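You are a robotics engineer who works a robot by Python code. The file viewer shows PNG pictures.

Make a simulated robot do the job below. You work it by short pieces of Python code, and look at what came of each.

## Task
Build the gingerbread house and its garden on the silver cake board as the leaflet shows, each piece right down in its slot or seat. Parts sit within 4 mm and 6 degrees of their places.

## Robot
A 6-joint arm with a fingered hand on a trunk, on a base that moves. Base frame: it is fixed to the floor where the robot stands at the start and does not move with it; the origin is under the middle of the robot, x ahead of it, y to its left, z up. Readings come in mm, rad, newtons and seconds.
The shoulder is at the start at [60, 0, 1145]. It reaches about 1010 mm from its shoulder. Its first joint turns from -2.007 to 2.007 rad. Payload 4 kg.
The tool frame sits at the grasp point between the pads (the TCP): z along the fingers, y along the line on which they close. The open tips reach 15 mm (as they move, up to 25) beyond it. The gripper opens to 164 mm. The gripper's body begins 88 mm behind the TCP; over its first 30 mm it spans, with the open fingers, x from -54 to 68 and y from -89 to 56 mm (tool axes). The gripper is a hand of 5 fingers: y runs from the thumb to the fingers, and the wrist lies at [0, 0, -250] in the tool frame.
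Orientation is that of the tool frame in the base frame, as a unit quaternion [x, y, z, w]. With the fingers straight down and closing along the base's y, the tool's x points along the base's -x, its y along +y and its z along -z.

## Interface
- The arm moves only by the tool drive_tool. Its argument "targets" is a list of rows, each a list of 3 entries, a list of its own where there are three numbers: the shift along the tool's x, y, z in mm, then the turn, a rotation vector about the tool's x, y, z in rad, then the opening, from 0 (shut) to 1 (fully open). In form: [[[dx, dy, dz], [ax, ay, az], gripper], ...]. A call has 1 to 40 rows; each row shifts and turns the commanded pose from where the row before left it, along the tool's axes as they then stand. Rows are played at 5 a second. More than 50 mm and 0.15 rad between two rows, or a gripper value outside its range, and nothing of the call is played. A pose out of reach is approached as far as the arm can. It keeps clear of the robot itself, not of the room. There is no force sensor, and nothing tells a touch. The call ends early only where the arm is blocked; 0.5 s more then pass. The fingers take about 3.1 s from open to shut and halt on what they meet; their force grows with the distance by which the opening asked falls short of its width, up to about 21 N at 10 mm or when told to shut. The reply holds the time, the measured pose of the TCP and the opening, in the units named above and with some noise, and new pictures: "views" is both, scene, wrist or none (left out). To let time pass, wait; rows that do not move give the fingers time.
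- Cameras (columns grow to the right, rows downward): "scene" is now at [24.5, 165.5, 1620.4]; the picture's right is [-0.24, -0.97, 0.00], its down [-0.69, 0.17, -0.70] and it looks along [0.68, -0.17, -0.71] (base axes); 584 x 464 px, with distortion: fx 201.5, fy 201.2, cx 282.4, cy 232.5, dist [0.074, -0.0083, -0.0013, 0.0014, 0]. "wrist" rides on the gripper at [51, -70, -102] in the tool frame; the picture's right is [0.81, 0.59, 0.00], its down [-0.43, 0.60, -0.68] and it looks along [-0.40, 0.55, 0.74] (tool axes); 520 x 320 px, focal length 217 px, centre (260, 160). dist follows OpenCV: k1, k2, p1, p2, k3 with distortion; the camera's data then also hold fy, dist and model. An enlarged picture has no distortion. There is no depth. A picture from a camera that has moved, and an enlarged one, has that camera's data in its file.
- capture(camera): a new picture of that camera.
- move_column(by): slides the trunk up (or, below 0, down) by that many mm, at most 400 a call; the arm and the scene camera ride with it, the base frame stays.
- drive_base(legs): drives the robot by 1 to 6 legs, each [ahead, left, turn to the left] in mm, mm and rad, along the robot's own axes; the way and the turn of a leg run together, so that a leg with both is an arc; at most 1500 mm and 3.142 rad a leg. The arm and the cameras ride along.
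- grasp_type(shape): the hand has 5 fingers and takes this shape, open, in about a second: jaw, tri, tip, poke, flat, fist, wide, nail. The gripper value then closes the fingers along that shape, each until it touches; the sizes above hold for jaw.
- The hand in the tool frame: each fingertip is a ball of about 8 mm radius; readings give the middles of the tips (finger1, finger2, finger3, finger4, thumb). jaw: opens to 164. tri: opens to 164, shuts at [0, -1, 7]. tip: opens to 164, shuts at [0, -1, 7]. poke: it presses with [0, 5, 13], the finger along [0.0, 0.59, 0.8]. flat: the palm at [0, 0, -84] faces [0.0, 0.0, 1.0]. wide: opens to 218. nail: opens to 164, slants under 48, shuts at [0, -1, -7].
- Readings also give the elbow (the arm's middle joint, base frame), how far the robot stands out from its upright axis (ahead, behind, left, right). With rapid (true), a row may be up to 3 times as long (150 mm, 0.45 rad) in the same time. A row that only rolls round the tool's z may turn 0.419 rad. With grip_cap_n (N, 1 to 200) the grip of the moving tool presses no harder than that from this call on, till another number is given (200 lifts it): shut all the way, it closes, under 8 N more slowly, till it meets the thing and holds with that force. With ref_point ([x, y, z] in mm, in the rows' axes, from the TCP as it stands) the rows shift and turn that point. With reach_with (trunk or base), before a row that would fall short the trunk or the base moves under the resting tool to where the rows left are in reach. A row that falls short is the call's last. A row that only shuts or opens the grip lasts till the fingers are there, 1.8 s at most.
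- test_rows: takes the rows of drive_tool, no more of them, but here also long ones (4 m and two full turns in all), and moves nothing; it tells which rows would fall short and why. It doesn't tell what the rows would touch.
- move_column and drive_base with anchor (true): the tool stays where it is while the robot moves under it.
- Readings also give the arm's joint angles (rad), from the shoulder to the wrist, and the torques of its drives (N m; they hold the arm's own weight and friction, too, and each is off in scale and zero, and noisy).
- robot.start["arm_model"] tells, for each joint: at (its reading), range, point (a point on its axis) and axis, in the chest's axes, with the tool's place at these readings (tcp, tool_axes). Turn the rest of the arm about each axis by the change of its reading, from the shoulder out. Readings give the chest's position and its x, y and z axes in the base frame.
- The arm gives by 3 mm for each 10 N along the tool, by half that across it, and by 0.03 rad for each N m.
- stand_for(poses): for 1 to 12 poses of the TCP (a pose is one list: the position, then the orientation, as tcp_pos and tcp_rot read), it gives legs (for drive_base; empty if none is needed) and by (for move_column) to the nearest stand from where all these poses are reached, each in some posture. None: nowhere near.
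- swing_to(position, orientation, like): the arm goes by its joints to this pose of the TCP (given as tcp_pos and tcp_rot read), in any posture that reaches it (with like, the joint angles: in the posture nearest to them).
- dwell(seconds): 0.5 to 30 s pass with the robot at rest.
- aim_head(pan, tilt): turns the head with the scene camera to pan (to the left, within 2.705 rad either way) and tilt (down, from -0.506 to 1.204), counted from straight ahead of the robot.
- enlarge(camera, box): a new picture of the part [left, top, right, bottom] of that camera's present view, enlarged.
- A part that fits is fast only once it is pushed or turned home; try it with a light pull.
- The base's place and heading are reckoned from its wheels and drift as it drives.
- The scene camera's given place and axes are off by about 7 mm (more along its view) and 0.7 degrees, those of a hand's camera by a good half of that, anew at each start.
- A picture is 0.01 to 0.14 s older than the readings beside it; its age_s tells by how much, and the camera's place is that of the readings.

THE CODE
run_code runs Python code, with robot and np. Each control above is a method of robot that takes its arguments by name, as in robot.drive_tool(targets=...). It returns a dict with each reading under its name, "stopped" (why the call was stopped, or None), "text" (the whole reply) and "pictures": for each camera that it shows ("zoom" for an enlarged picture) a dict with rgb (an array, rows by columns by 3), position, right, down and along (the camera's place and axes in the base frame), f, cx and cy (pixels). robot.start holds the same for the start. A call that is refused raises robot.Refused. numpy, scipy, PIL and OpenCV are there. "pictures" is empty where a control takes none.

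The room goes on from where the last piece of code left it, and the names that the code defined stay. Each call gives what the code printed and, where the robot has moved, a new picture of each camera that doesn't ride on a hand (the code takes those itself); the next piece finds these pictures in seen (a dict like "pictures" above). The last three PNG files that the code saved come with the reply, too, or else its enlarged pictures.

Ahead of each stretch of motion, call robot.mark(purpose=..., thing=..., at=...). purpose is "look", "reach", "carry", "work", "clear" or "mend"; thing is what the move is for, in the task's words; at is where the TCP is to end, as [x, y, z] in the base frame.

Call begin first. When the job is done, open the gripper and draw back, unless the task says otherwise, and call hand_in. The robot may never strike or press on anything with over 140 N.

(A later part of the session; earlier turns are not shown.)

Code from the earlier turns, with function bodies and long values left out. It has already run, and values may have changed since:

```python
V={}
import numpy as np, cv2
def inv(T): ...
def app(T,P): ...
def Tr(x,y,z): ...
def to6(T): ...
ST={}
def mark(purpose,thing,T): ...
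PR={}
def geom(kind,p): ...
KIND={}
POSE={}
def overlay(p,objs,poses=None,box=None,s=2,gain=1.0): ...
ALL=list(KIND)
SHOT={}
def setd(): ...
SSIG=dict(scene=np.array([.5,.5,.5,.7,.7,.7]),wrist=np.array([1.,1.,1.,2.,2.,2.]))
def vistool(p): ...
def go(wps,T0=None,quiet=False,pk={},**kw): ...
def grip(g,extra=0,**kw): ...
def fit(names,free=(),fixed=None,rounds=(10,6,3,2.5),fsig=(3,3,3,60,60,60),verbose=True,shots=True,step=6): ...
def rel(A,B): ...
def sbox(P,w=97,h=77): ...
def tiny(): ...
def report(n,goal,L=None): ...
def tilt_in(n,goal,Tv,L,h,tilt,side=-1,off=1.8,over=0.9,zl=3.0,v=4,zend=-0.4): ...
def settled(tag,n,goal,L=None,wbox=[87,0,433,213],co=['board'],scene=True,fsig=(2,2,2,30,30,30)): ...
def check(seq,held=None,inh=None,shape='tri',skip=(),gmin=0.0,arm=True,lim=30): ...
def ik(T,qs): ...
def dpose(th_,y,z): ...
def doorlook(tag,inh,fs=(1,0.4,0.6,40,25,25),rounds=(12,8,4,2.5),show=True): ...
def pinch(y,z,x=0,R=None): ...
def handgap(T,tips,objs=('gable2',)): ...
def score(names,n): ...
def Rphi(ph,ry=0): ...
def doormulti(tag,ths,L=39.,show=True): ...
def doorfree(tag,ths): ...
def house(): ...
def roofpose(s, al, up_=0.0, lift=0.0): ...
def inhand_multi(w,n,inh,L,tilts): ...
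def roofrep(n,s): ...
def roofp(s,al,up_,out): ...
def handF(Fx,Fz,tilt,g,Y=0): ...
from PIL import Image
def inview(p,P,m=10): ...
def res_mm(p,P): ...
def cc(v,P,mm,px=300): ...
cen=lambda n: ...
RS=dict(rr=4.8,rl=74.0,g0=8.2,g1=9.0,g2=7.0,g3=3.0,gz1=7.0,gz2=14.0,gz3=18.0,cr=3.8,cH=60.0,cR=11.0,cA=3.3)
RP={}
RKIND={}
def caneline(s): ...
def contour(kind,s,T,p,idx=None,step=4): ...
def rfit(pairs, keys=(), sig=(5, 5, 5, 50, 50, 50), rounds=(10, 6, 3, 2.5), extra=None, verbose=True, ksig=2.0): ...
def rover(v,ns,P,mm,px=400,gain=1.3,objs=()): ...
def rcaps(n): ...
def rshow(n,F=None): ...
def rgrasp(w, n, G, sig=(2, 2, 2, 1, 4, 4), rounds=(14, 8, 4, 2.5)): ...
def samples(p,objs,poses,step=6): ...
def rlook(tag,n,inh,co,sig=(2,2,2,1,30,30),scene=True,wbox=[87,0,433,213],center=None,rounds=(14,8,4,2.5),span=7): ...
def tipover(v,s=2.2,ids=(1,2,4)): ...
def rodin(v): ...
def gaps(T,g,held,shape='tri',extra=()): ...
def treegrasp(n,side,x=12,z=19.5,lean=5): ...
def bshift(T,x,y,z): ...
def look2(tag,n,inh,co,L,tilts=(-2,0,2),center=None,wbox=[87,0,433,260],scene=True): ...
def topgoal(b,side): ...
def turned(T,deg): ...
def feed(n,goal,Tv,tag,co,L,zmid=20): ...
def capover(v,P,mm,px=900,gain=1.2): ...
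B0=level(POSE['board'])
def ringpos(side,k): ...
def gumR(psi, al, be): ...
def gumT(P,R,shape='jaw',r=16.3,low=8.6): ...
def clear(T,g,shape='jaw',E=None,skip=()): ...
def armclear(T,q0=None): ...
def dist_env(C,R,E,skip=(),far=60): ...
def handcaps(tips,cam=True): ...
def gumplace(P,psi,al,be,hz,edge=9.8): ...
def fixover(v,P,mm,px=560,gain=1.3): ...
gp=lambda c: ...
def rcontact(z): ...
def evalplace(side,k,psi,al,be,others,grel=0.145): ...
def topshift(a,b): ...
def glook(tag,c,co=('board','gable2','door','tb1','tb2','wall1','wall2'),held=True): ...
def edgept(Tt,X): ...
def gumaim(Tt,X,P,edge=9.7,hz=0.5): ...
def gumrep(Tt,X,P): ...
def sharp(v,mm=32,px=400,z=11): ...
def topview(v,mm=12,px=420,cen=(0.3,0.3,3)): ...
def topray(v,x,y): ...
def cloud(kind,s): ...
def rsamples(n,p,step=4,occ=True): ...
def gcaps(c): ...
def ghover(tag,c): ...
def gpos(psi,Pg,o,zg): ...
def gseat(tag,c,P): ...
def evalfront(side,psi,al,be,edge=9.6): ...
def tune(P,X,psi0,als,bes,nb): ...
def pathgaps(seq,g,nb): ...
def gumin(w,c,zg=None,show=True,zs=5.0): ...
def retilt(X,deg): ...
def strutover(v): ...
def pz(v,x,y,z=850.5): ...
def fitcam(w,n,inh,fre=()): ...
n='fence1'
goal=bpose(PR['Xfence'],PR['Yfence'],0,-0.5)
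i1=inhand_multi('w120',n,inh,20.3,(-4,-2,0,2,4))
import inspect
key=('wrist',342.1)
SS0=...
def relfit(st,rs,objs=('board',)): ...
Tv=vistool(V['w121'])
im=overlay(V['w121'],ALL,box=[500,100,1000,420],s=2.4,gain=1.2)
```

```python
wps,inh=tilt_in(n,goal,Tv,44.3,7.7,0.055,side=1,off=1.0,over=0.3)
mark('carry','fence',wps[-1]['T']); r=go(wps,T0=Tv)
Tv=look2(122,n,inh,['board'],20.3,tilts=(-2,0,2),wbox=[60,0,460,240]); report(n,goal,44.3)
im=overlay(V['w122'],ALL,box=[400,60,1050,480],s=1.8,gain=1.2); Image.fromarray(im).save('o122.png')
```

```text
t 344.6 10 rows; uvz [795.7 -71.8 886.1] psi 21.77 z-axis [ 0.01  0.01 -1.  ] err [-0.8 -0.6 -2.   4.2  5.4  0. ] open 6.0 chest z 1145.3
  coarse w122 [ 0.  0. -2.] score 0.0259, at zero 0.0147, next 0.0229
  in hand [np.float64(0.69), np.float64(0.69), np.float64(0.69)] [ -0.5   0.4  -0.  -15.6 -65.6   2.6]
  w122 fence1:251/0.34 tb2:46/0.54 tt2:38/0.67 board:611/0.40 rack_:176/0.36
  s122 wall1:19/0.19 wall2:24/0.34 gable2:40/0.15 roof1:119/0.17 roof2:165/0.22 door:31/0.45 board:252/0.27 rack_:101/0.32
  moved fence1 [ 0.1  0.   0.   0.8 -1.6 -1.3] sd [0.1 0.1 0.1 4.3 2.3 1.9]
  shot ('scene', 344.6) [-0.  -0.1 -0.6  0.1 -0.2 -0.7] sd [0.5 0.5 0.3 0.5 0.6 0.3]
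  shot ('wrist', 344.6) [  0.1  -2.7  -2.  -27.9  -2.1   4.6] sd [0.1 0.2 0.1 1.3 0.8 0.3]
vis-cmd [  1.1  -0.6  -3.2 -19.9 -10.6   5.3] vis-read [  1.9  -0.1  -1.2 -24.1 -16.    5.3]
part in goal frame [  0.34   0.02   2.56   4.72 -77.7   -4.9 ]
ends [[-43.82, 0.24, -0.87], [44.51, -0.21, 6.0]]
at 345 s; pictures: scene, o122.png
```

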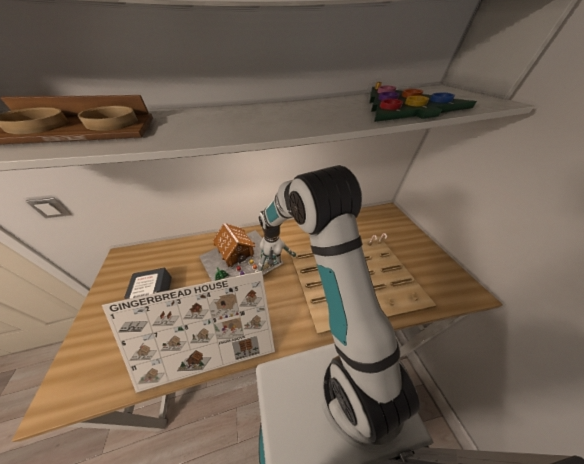

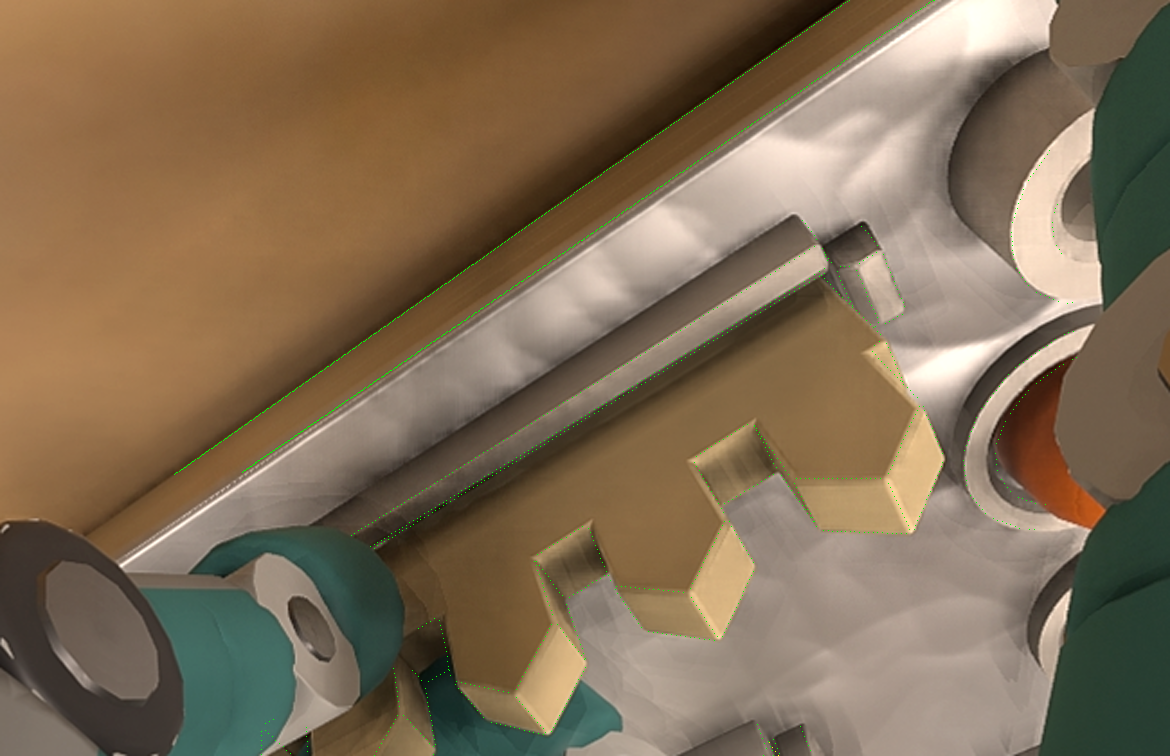

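```python
key=('wrist',344.6); i2=inv(Tv)@POSE[n]
def relfit(v,key,st,rs,ih,objs=('board',)):
    SHOT[key]=np.array(st,float); setd()
    SSIG['wrist']=np.array([3,3,3,rs,rs,rs],float)
    try:
        fit([v],fixed=list(objs),rounds=(14,8,4,2.5),verbose=True)
    finally:
        for k in SS0: SSIG[k]=SS0[k]
    Tv_=vistool(V[v]); POSE[n]=Tv_@ih
    report(n,goal,44.3); return Tv_
Tv=relfit('w122',key,[0,0,-2,0,0,0],0.5,i2)
P=app(goal,np.array([[44,0,5.]]))[0]
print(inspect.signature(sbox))
b=sbox(P,18) if True else None
print(b)
z=robot.enlarge(camera='scene',box=[int(x) for x in b])['pictures']['zoom']
print(z['rgb'].shape)
Image.fromarray(z['rgb']).resize((z['rgb'].shape[1]*2,z['rgb'].shape[0]*2),Image.BICUBIC).save('z1.png')
z=robot.enlarge(camera='wrist',box=[110,100,290,240])['pictures']['zoom']
Image.fromarray(np.clip(z['rgb']*1.4,0,255).astype(np.uint8)).resize((z['rgb'].shape[1]*2,z['rgb'].shape[0]*2),Image.BICUBIC).save('z2.png')
```

```text
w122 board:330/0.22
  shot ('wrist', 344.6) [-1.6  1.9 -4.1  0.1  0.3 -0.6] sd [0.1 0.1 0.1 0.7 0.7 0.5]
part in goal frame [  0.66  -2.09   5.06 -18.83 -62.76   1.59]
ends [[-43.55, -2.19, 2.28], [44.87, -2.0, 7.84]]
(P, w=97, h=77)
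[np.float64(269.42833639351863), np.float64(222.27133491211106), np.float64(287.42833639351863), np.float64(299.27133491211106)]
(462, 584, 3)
at 345 s; pictures: z1.png, z2.png
```

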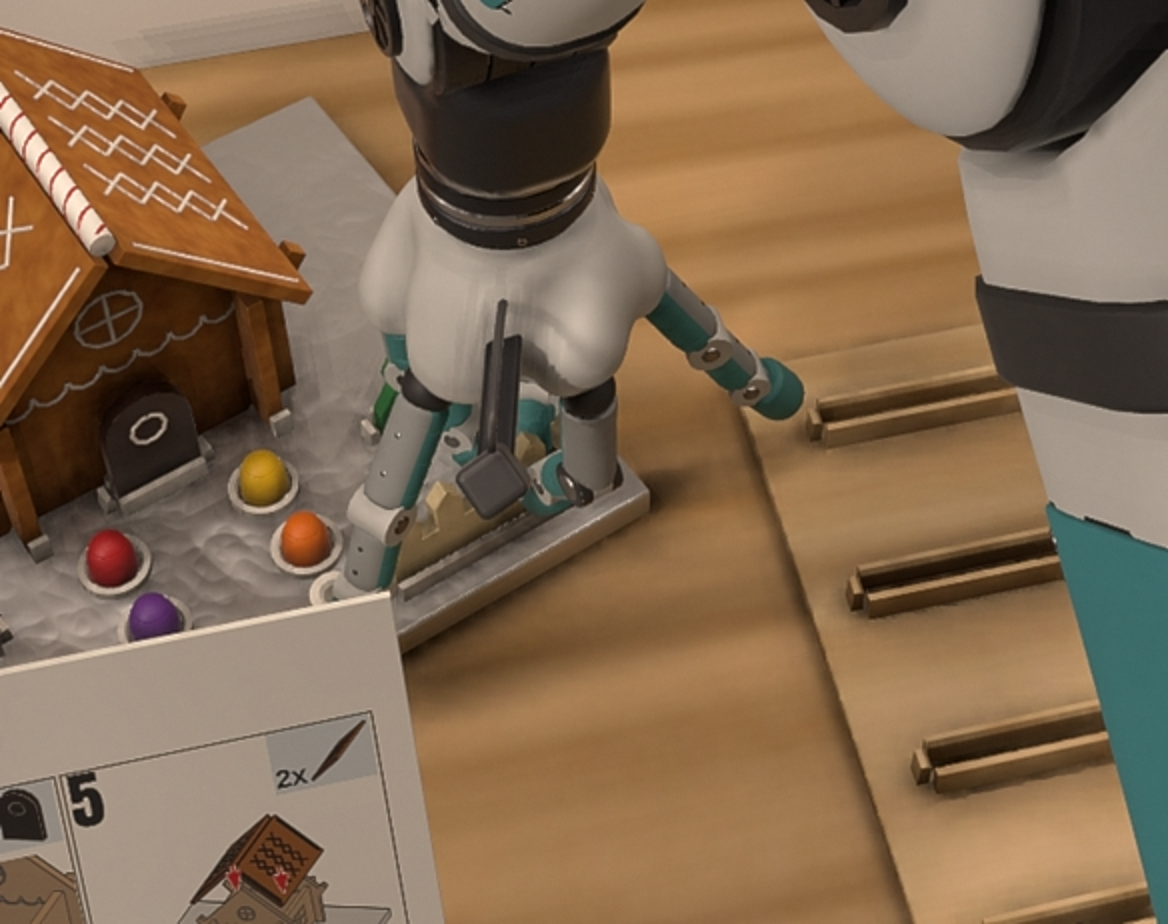

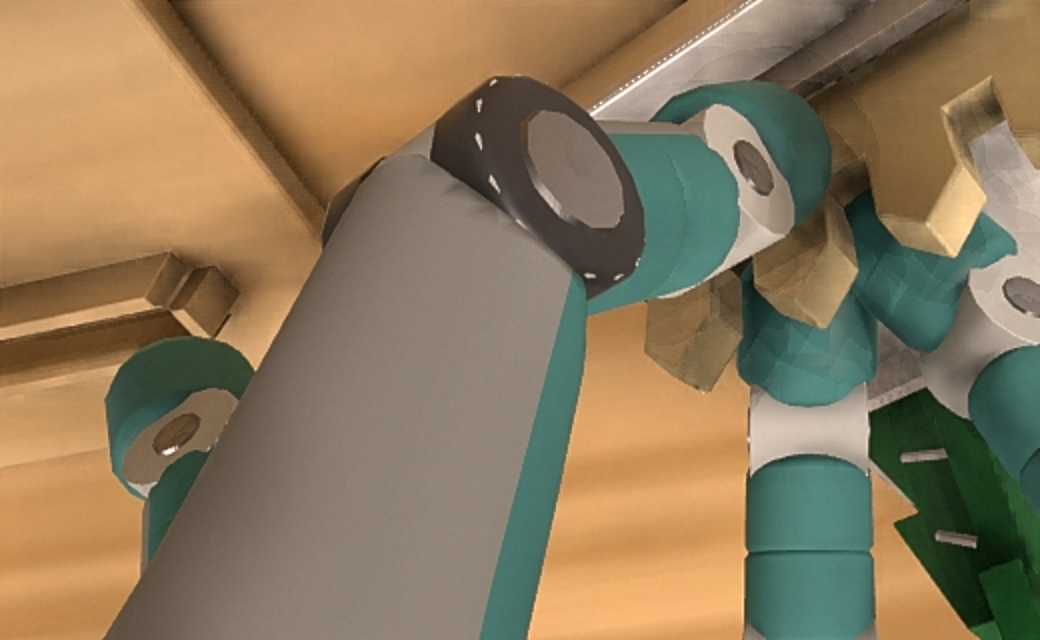

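```python
for st in ([0.2,0.6,-1.5,0,0,0],[1,0,-1.5,0,0,0],[0,0,-1,0,0,0],[0.1,-2.7,-2,-27.9,-2.1,4.6]):
    for rs in (0.5,):
        Tv=relfit('w122',key,st,rs,i2)
print(KIND['board'] if not callable(KIND['board']) else 'fn', PR)
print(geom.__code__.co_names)
tiny()
```

```text
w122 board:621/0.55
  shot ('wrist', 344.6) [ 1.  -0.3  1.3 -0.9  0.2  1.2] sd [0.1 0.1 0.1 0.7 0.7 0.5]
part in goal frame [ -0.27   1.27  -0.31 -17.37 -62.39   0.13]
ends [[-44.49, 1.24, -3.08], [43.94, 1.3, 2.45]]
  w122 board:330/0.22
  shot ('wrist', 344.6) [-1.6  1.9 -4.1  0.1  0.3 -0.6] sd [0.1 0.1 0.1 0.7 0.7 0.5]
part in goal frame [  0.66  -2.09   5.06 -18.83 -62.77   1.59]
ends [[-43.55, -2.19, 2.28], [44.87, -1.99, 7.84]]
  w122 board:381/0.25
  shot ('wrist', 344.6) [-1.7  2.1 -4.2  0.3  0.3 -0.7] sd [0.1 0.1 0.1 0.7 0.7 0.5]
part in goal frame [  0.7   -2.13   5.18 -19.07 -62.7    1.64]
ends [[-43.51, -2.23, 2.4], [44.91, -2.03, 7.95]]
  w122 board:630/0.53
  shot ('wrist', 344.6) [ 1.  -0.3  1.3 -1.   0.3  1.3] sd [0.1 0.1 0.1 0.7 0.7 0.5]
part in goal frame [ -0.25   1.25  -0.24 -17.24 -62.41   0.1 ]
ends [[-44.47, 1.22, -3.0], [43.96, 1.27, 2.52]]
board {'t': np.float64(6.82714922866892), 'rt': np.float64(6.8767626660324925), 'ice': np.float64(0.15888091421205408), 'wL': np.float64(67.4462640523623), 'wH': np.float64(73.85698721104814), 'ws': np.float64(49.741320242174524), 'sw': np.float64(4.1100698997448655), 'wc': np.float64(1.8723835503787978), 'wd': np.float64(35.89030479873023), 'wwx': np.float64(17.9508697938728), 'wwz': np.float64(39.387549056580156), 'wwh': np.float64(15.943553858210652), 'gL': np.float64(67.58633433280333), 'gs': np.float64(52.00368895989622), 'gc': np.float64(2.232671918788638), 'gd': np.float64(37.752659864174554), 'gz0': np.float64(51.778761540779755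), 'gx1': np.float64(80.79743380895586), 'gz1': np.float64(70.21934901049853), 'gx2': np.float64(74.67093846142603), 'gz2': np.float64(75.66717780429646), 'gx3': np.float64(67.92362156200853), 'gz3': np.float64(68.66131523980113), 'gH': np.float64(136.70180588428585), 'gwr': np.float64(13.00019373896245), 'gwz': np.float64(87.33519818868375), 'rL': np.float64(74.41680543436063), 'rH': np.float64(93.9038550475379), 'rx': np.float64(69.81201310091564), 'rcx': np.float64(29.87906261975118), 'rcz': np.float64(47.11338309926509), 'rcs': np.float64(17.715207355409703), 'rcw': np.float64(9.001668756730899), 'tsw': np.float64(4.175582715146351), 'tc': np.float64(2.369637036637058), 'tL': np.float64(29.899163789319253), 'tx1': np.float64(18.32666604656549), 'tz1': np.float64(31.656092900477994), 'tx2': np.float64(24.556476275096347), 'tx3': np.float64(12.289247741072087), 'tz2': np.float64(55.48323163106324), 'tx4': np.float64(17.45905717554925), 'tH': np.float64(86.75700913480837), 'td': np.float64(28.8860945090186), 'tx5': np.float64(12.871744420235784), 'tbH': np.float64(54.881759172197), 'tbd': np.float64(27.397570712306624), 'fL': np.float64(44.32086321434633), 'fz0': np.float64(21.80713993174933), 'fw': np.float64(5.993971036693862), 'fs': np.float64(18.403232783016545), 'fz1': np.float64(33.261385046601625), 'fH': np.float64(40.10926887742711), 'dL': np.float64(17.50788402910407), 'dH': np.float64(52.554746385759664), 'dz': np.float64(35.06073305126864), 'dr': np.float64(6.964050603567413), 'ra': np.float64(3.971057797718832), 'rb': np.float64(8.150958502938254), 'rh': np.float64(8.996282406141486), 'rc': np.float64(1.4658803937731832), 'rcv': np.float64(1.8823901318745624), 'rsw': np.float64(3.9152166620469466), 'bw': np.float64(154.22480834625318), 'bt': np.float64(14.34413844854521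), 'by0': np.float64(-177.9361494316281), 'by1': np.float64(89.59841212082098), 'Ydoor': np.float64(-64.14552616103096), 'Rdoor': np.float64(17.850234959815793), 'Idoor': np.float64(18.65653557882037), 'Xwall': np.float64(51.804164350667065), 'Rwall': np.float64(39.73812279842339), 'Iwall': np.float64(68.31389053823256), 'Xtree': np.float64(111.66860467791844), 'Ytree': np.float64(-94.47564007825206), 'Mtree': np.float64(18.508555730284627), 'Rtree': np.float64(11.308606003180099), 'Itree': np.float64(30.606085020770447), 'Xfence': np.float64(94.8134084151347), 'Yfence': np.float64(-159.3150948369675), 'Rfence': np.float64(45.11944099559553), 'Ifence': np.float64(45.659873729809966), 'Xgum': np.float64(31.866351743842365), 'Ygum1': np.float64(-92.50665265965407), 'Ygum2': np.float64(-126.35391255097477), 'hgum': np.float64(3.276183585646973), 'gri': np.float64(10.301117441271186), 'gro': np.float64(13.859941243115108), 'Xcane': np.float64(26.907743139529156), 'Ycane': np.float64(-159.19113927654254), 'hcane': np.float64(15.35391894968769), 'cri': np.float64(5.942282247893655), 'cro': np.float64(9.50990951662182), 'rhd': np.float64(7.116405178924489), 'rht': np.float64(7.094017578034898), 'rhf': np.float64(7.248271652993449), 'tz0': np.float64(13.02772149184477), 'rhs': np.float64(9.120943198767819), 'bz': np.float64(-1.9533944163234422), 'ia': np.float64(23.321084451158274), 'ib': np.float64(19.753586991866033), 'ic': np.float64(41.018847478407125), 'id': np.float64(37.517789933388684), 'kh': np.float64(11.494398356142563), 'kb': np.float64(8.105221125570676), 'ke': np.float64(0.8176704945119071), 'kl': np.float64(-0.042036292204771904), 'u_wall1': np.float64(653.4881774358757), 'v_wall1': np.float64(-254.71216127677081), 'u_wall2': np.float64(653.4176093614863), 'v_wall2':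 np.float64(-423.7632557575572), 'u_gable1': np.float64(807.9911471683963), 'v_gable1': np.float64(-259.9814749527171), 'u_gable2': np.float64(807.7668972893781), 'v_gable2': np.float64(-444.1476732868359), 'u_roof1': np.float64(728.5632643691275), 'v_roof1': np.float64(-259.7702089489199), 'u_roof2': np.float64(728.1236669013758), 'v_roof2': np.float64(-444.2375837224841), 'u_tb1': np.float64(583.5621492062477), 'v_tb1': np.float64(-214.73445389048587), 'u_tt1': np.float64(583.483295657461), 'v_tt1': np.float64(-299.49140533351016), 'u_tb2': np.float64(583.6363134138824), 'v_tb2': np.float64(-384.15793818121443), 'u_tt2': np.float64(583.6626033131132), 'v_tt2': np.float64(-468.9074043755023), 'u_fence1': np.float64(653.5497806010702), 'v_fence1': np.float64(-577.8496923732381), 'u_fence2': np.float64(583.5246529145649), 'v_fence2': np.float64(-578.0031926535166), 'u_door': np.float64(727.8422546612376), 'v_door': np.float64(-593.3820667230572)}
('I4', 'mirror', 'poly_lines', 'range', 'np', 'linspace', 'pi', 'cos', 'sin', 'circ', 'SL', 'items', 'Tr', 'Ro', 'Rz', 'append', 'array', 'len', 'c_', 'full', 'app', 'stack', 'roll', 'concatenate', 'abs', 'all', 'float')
at 345 s; pictures: a.png
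```

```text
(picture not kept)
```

```python
by0,bw=PR['by0'],PR['bw']
def inner(fn):
    PR['by0']=-600; PR['bw']=600
    try: return fn()
    finally: PR['by0']=by0; PR['bw']=bw
for st in ([0.2,0.6,-1.5,0,0,0],[-1,1.5,-3,0,0,0],[0.1,-2.7,-2,-27.9,-2.1,4.6]):
    for rs in (1,4):
        print('==',st,rs)
        Tv=inner(lambda: relfit('w122',key,st,rs,i2,objs=('board','tb2','tt2')))
im=overlay(V['w122'],ALL,box=[560,120,1000,420],s=2.7,gain=1.2); Image.fromarray(im).save('o122b.png')
```

```text
== [0.2, 0.6, -1.5, 0, 0, 0] 1
  w122 board:143/0.18 tb2:44/0.41 tt2:37/0.27
  shot ('wrist', 344.6) [-0.7  1.7 -2.3 -0.9  0.2 -1.5] sd [0.2 0.2 0.1 1.2 1.1 0.8]
part in goal frame [  0.59  -0.65   3.63 -18.39 -63.89   2.12]
ends [[-43.62, -0.77, 0.8], [44.8, -0.53, 6.45]]
== [0.2, 0.6, -1.5, 0, 0, 0] 4
  w122 board:146/0.19 tb2:44/0.28 tt2:36/0.31
  shot ('wrist', 344.6) [-0.6  1.6 -2.3 -1.6 -0.1 -1.6] sd [0.2 0.4 0.1 2.1 1.6 1.2]
part in goal frame [  0.59  -0.64   3.62 -17.96 -64.58   2.  ]
ends [[-43.62, -0.76, 0.76], [44.8, -0.53, 6.48]]
== [-1, 1.5, -3, 0, 0, 0] 1
  w122 board:145/0.18 tb2:44/0.42 tt2:37/0.27
  shot ('wrist', 344.6) [-0.7  1.7 -2.3 -0.9  0.2 -1.5] sd [0.2 0.2 0.1 1.2 1.1 0.8]
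part in goal frame [  0.59  -0.65   3.63 -18.39 -63.89   2.11]
ends [[-43.62, -0.77, 0.8], [44.8, -0.53, 6.46]]
== [-1, 1.5, -3, 0, 0, 0] 4
  w122 board:146/0.19 tb2:44/0.28 tt2:36/0.30
  shot ('wrist', 344.6) [-0.6  1.6 -2.3 -1.6 -0.1 -1.6] sd [0.2 0.4 0.1 2.1 1.6 1.2]
part in goal frame [  0.59  -0.64   3.62 -17.97 -64.57   2.01]
ends [[-43.62, -0.76, 0.77], [44.8, -0.53, 6.48]]
== [0.1, -2.7, -2, -27.9, -2.1, 4.6] 1
  w122 board:145/0.18 tb2:44/0.43 tt2:37/0.27
  shot ('wrist', 344.6) [-0.7  1.7 -2.3 -0.9  0.2 -1.5] sd [0.2 0.2 0.1 1.2 1.1 0.8]
part in goal frame [  0.59  -0.65   3.63 -18.38 -63.89   2.12]
ends [[-43.62, -0.77, 0.8], [44.8, -0.53, 6.46]]
== [0.1, -2.7, -2, -27.9, -2.1, 4.6] 4
  w122 board:146/0.19 tb2:44/0.28 tt2:36/0.30
  shot ('wrist', 344.6) [-0.6  1.6 -2.3 -1.7 -0.1 -1.6] sd [0.2 0.4 0.1 2.1 1.6 1.2]
part in goal frame [  0.59  -0.64   3.62 -17.96 -64.6    1.98]
ends [[-43.62, -0.76, 0.76], [44.8, -0.53, 6.48]]
at 345 s; pictures: o122b.png
```

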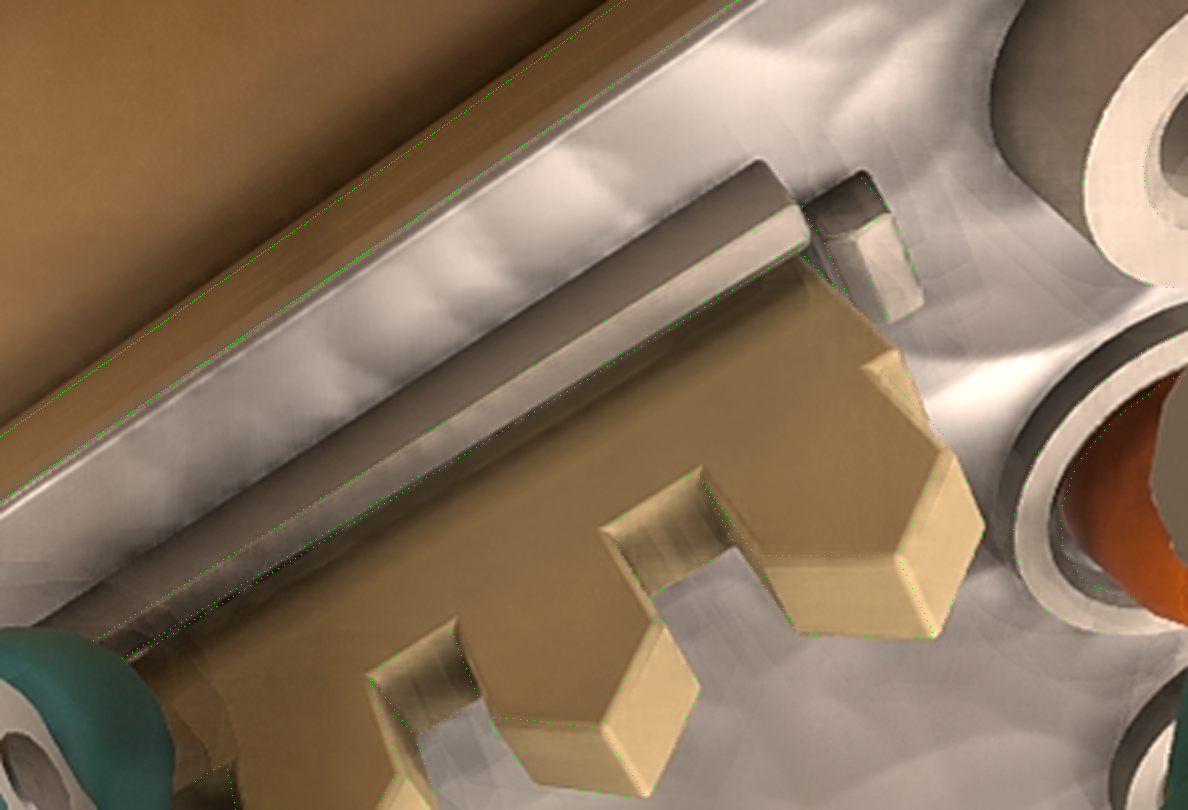

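```python
Tv122=Tv.copy(); Pn=POSE[n].copy()
for st in ([2.6,-0.3,0.2,0,0,0],[0,1,-1,0,0,0]):
    T_=inner(lambda: relfit('w121',('wrist',342.1),st,2,i1,objs=('board','tb2','tt2')))
    print('vis-read',np.round(rel(V['w121']['T'],T_),1))
POSE[n]=Pn
print('122 vis-read',np.round(rel(V['w122']['T'],Tv122),1),'vis-cmd',np.round(rel(ST['C'],Tv122),1))
print('tips in board frame', {k:np.round(app(inv(B0),app(Tv122@inv(V['w122']['T']),np.array([v]))),1).tolist() for k,v in V['w122']['tips'].items()} if isinstance(V['w122']['tips'],dict) else np.round(app(inv(B0),app(Tv122@inv(V['w122']['T']),np.array(V['w122']['tips']))),1))
print(gaps(Tv122,0.0,n))
tiny()
```

```text
w121 board:154/0.25 tb2:63/0.53 tt2:18/0.04
  shot ('wrist', 342.1) [ 2.4 -0.  -0.6 -1.  -0.4 -0.2] sd [0.2 0.4 0.1 1.9 1.3 1.1]
part in goal frame [ 4.51 -2.15 16.21 -7.63 -6.53 -8.18]
ends [[-39.78, -1.79, 15.92], [48.81, -2.51, 16.5]]
vis-read [ 2.4 -0.5 -1.2 -2.7 -2.  -0.8]
  w121 board:166/0.31 tb2:64/0.57 tt2:17/0.03
  shot ('wrist', 342.1) [ 2.4  0.  -0.7 -0.9 -0.4 -0.4] sd [0.2 0.4 0.1 1.9 1.3 1.1]
part in goal frame [ 4.51 -2.17 16.24 -7.77 -6.52 -7.99]
ends [[-39.78, -1.81, 15.95], [48.81, -2.52, 16.53]]
vis-read [ 2.4 -0.5 -1.3 -2.5 -2.  -1. ]
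122 vis-read [ 1.3 -0.  -2.  -1.3 -2.8 -0.6] vis-cmd [ 0.5 -0.6 -4.   3.   2.6 -0.6]
tips in board frame [[-170.7 -812.2 -853.3]
 [-247.8 -860.5 -850.7]
 [-254.8 -870.9 -853.2]
 [-273.3 -965.6 -855.8]
 [-236.  -875.6 -852.4]]
thtip/board 9 f3mid/tt2 11 f1tip/sockR 14 | arm - 99 q5 0.01 q6 0.71 q7 -0.20
at 345 s; pictures: a.png
```

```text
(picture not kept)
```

```python
Tv=Tv122; inh=inv(Tv)@POSE[n]
Tfree=Tv@Tr(0,0,2.0)
P1=goal@Tr(-1.8,0.5,0.3)@inv(goal)@POSE[n]
P2=goal@Tr(-0.9,0,0.8); P3=goal@Tr(-0.7,0,-0.6)
wps=[dict(T=P1@inv(inh),v=2,r=0.3),dict(T=P2@inv(inh),v=2.5,r=0.3),dict(T=P3@inv(inh),v=2)]
print(gaps(wps[-1]['T'],0.0,n))
mark('mend','fence',wps[-1]['T']); r=go(wps,T0=Tfree)
def look_in(tag,n,inh,co,L,tilts=(-2,0,2),wbox=[60,0,460,240]):
    return inner(lambda: look2(tag,n,inh,co,L,tilts=tilts,wbox=wbox,scene=False))
Tv=look_in(123,n,inh,['board','tb2','tt2'],20.3); report(n,goal,44.3)
im=overlay(V['w123'],ALL,box=[400,60,1050,480],s=1.8,gain=1.2); Image.fromarray(im).save('o123.png')
```

```text
thtip/board 3 f2mid/tt2 10 f1tip/sockR 14 f4tip/rack 15 f4tip/rack_ 15 | arm - 99 q5 0.11 q6 0.70 q7 -0.31
t 347.0 11 rows; uvz [796.4 -71.4 882.6] psi 21.57 z-axis [-0.    0.07 -1.  ] err [-0.7  0.6  0.2  2.6 -3.3  1.1] open 6.4 chest z 1145.5
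  coarse w123 [ 0.  2. -1.] score 0.0225, at zero 0.0140, next 0.0171
  in hand [np.float64(0.63), np.float64(0.61), np.float64(0.61)] [ 0.5 -0.3 -0.2  8.   9.6  2.7]
  w123 fence1:230/0.31 tb2:44/0.48 tt2:26/0.19 board:192/0.43 rack_:142/0.25
  moved fence1 [-0.1 -0.1  0.1 -1.2  2.   1.4] sd [0.1 0.2 0.1 4.6 2.7 2.2]
  shot ('wrist', 347.0) [-1.   0.2 -0.2 -2.4 -3.2  0.4] sd [0.2 0.2 0.1 1.5 1.5 0.3]
vis-cmd [-0.6 -0.6 -1.4  0.5 -5.6  3.1] vis-read [ 0.  -1.2 -1.6 -2.1 -2.3  2. ]
part in goal frame [ 0.38 -0.82  0.49  6.36  6.29  0.94]
ends [[-43.92, -0.87, 0.77], [44.68, -0.78, 0.21]]
at 347 s; pictures: scene, o123.png
```

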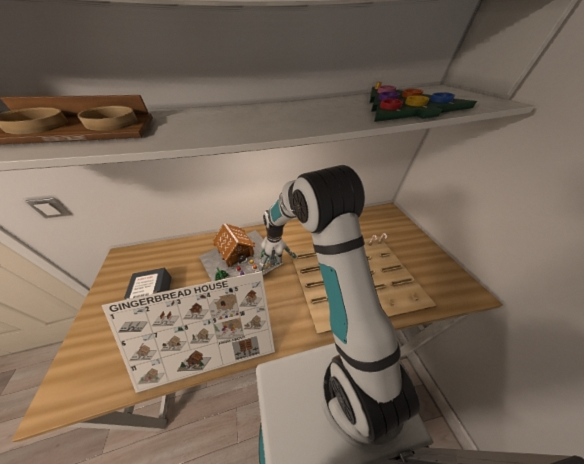

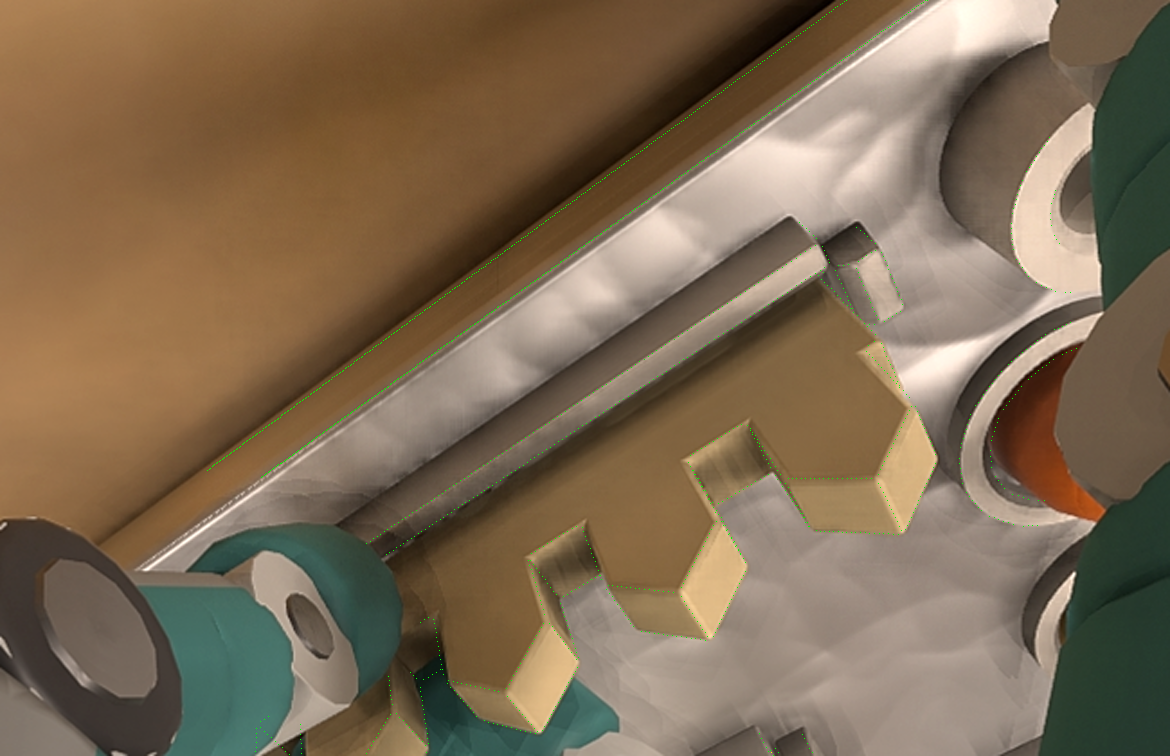

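```python
for g in (0.08,0.1,0.12,0.17):
    print(g, gaps(Tv,g,n))
    print('   up20', gaps(bshift(Tv,0,0,20),g,n))
tiny()
```

```text
0.08 thtip/board 5 f2mid/tt2 9 f1tip/sockR 14 f4tip/rack_ 16 f3prox/tb2 19 | arm - 99 q5 0.10 q6 0.70 q7 -0.30
   up20 f2mid/tt2 14 | arm shelf2 96 q5 0.10 q6 0.73 q7 -0.29
0.1 thtip/board 6 f2mid/tt2 9 f1tip/sockR 14 f4tip/rack_ 16 f3mid/tb2 19 | arm - 99 q5 0.10 q6 0.70 q7 -0.30
   up20 f2mid/tt2 14 | arm shelf2 96 q5 0.10 q6 0.73 q7 -0.29
0.12 thtip/board 6 f2mid/tt2 9 f1tip/sockR 14 f4tip/rack_ 16 f3mid/tb2 18 | arm - 99 q5 0.10 q6 0.70 q7 -0.30
   up20 f2mid/tt2 13 | arm shelf2 96 q5 0.10 q6 0.73 q7 -0.29
0.17 thtip/board 9 f2mid/tt2 10 f1tip/sockR 14 f2mid/tb2 14 f4tip/rack_ 16 | arm - 99 q5 0.10 q6 0.70 q7 -0.30
   up20 f2mid/tt2 13 | arm shelf2 96 q5 0.10 q6 0.73 q7 -0.29
at 347 s; pictures: a.png
```

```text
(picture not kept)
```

```python
mark('clear','fence',bshift(Tv,0,0,36)); grip(0.17)
inner(lambda: settled(124,n,goal,44.3,wbox=[60,0,460,240],co=['board','tb2','tt2'],scene=False,fsig=(2,1,2,50,30,15)))
im=overlay(V['w124'],ALL,box=[300,60,1050,600],s=1.5,gain=1.2); Image.fromarray(im).save('o124.png')
```

```text
t 348.5 open 27.0 tips [[13.1, 18.4, 6.2], [-12.4, 16.6, 7.2], [0.2, -22.1, 6.6]] 
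  coarse w124 [-1.  0.  0.] score 0.0212, at zero 0.0115, next 0.0131
  w124 fence1:264/0.39 gable2:15/0.53 tb2:53/0.28 tt2:90/0.44 board:294/0.34 rack_:101/0.19
  moved fence1 [ -0.1  -0.1  -0.1 -21.9   1.3   8.3] sd [0.1 0.1 0.1 3.7 2.  1.7]
  shot ('wrist', 348.5) [-0.   1.   0.2  0.7 -0.3 -0.2] sd [0.1 0.2 0.1 1.  1.  0.2]
part in goal frame [  0.29  -0.92   0.41 -15.56   7.61   9.36]
ends [[-44.01, -1.33, 0.75], [44.59, -0.51, 0.07]]
vis-cmd [-1.3 -0.8 -0.2  0.4 -3.7  1.5]
at 349 s; pictures: scene, o124.png
```

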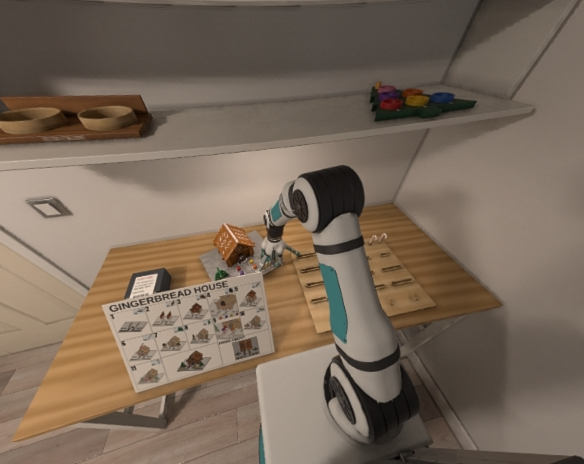

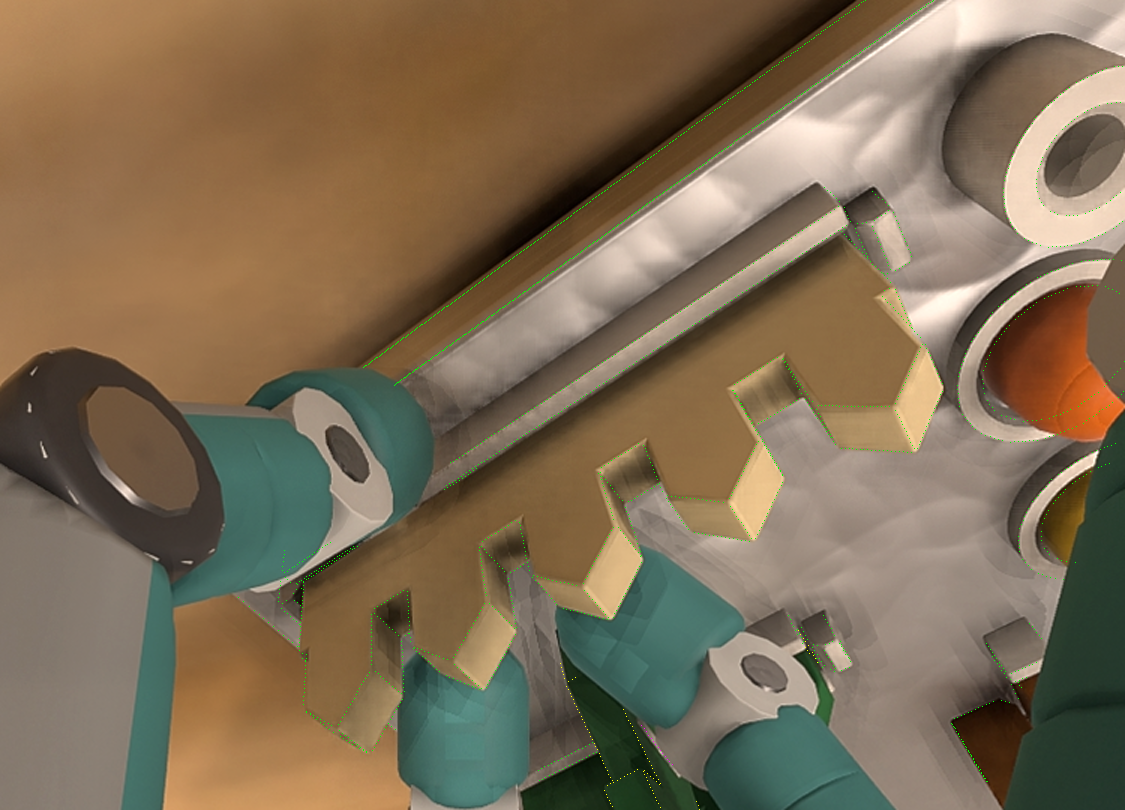

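```python
print([k for k in V if '119' in k or 'rack' in k or 'leaf' in k.lower() or k.startswith('L')])
print(RS, RKIND, list(RP))
for nm in ('w119c','s119c'):
    a=V[nm]['rgb']; print(nm,a.shape)
    Image.fromarray(a).resize((int(a.shape[1]*1000/a.shape[1]),int(a.shape[0]*1000/a.shape[1])),Image.BICUBIC).save(nm+'.png')
z=robot.enlarge(camera='scene',box=[110,325,210,400])['pictures']['zoom']
Image.fromarray(z['rgb']).resize((z['rgb'].shape[1]*2,z['rgb'].shape[0]*2),Image.BICUBIC).save('z1.png')
```

```text
['s1_rackL', 's1_rackR', 'w119', 's119c', 'w119c']
{'rr': np.float64(4.731004295536093), 'rl': np.float64(69.26171622523538), 'g0': np.float64(9.43747958786418), 'g1': np.float64(8.730278327930758), 'g2': np.float64(6.837327682185039), 'g3': np.float64(3.6062976213597295), 'gz1': np.float64(9.807078733369721), 'gz2': np.float64(15.106965014656543), 'gz3': np.float64(18.53696946965723), 'cr': 3.8, 'cH': 60.0, 'cR': 11.0, 'cA': 3.3, 'p0': np.float64(9.325545923283755), 'p1': np.float64(9.105207012240214), 'p2': np.float64(8.705868745417087), 'p3': np.float64(7.73594723578045), 'p4': np.float64(6.894424051033808), 'p5': np.float64(5.605542336987075), 'p6': np.float64(3.8), 'p7': np.float64(1.5), 'pH': np.float64(19.165322565312348)} {'rod': 'rod', 'red': 'gum', 'orange': 'gum', 'purple': 'gum', 'yellow': 'gum', 'cane1': 'cane', 'cane2': 'cane', 'red0': 'gum'} ['rod', 'red', 'orange', 'purple', 'yellow', 'red0']
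w119c (689, 867, 3)
s119c (464, 584, 3)
at 349 s; pictures: w119c.png, s119c.png, z1.png
```

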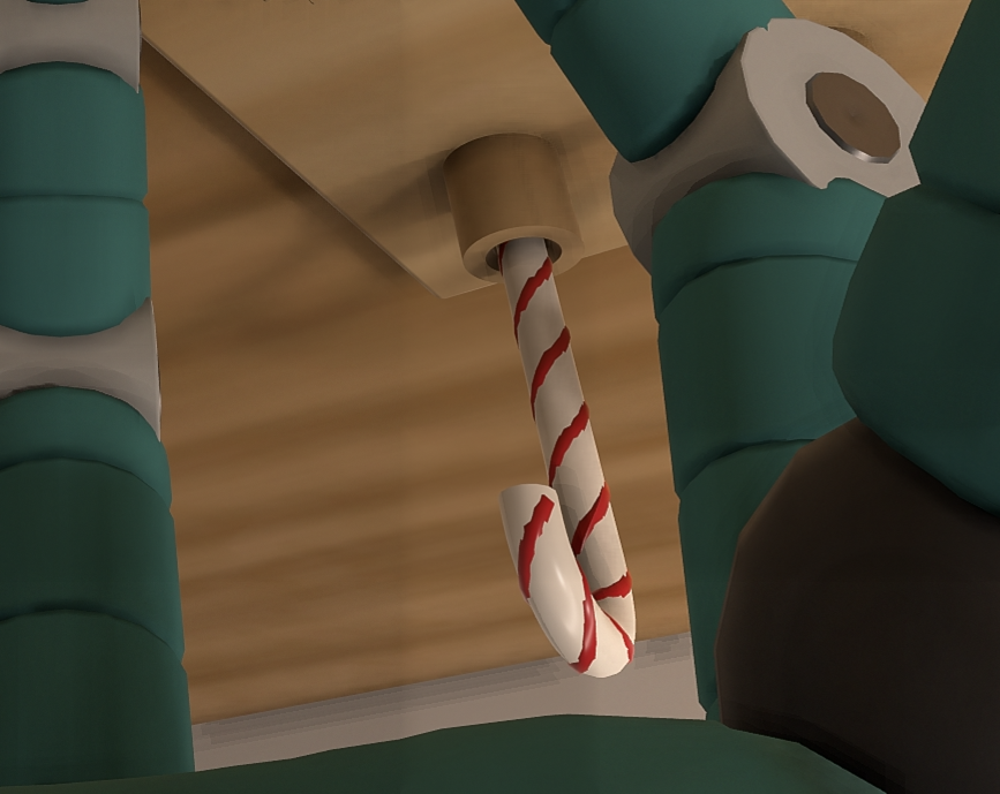

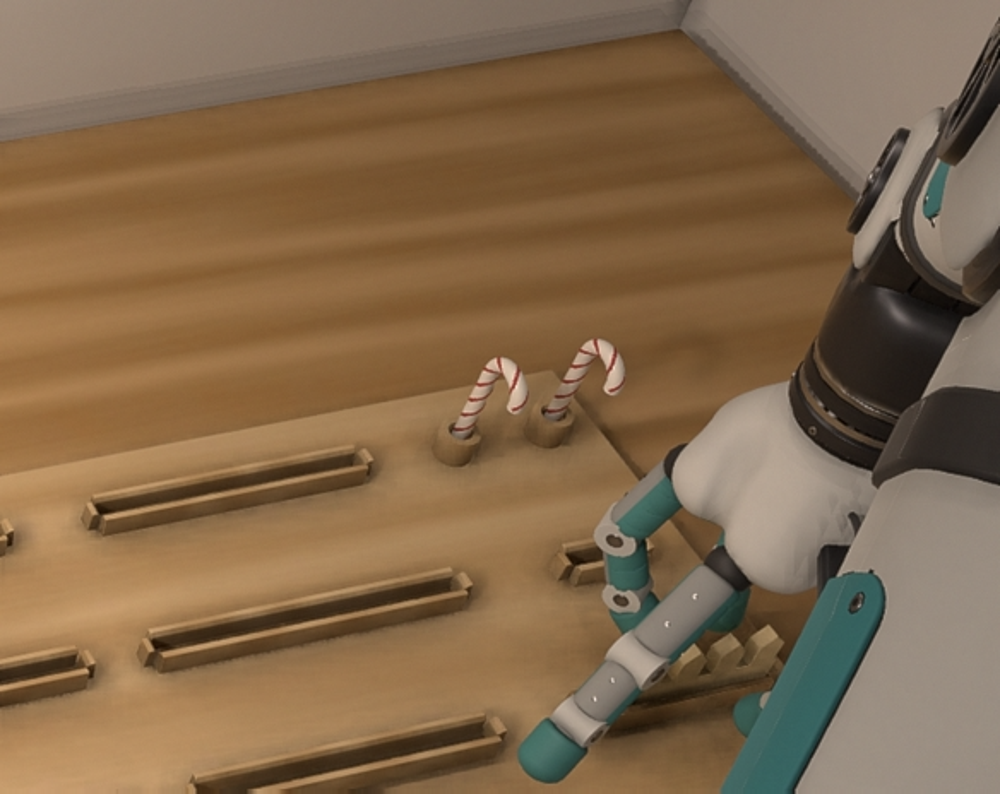

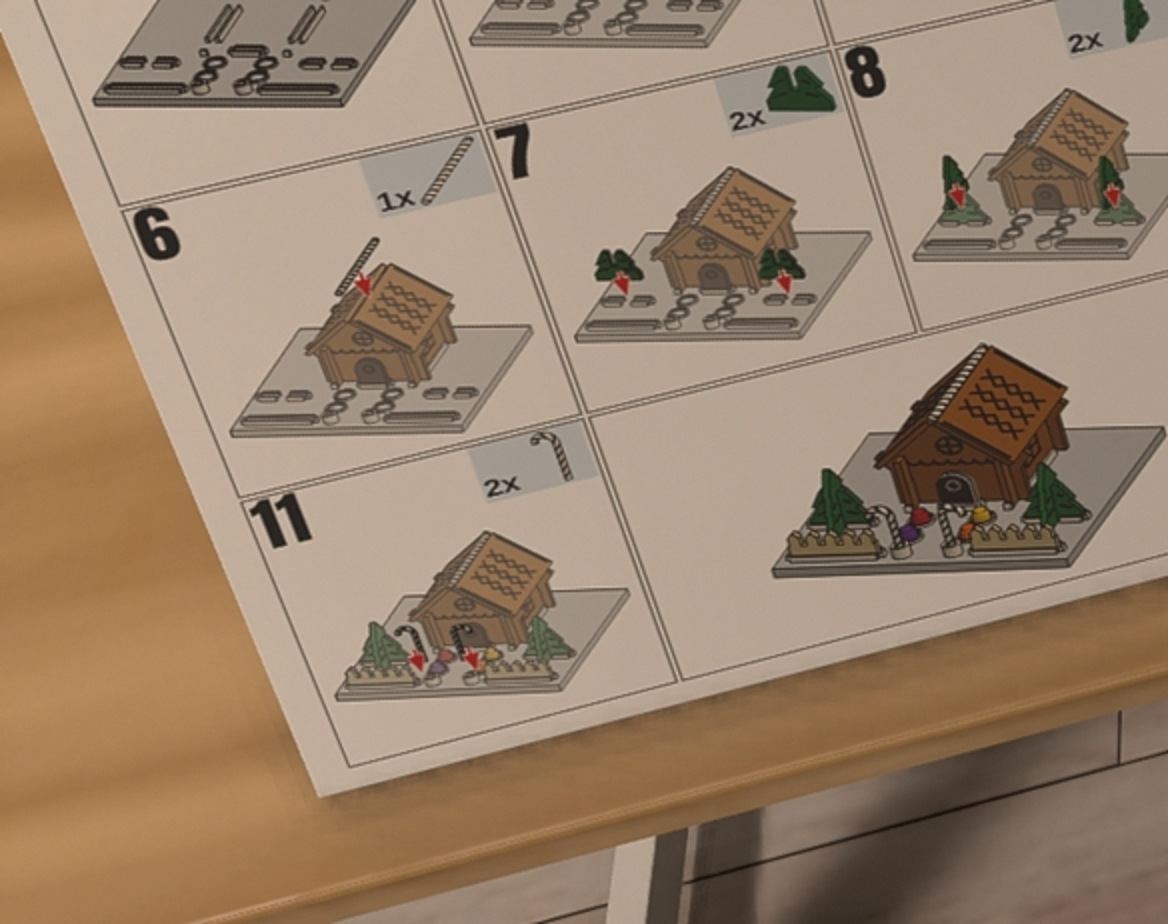

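```python
z=robot.enlarge(camera='scene',box=[222,322,272,368])['pictures']['zoom']
Image.fromarray(z['rgb']).resize((z['rgb'].shape[1]*2,z['rgb'].shape[0]*2),Image.BICUBIC).save('z1.png')
z=robot.enlarge(camera='wrist',box=[365,20,452,74])['pictures']['zoom']
Image.fromarray(z['rgb']).resize((z['rgb'].shape[1]*2,z['rgb'].shape[0]*2),Image.BICUBIC).save('z2.png')
a=V['w119c']['rgb'][170:300,370:530]
Image.fromarray(np.clip(a*1.6,0,255).astype(np.uint8)).resize((160*6,130*6),Image.BICUBIC).save('z3.png')
```

```text
at 349 s; pictures: z1.png, z2.png, z3.png
```

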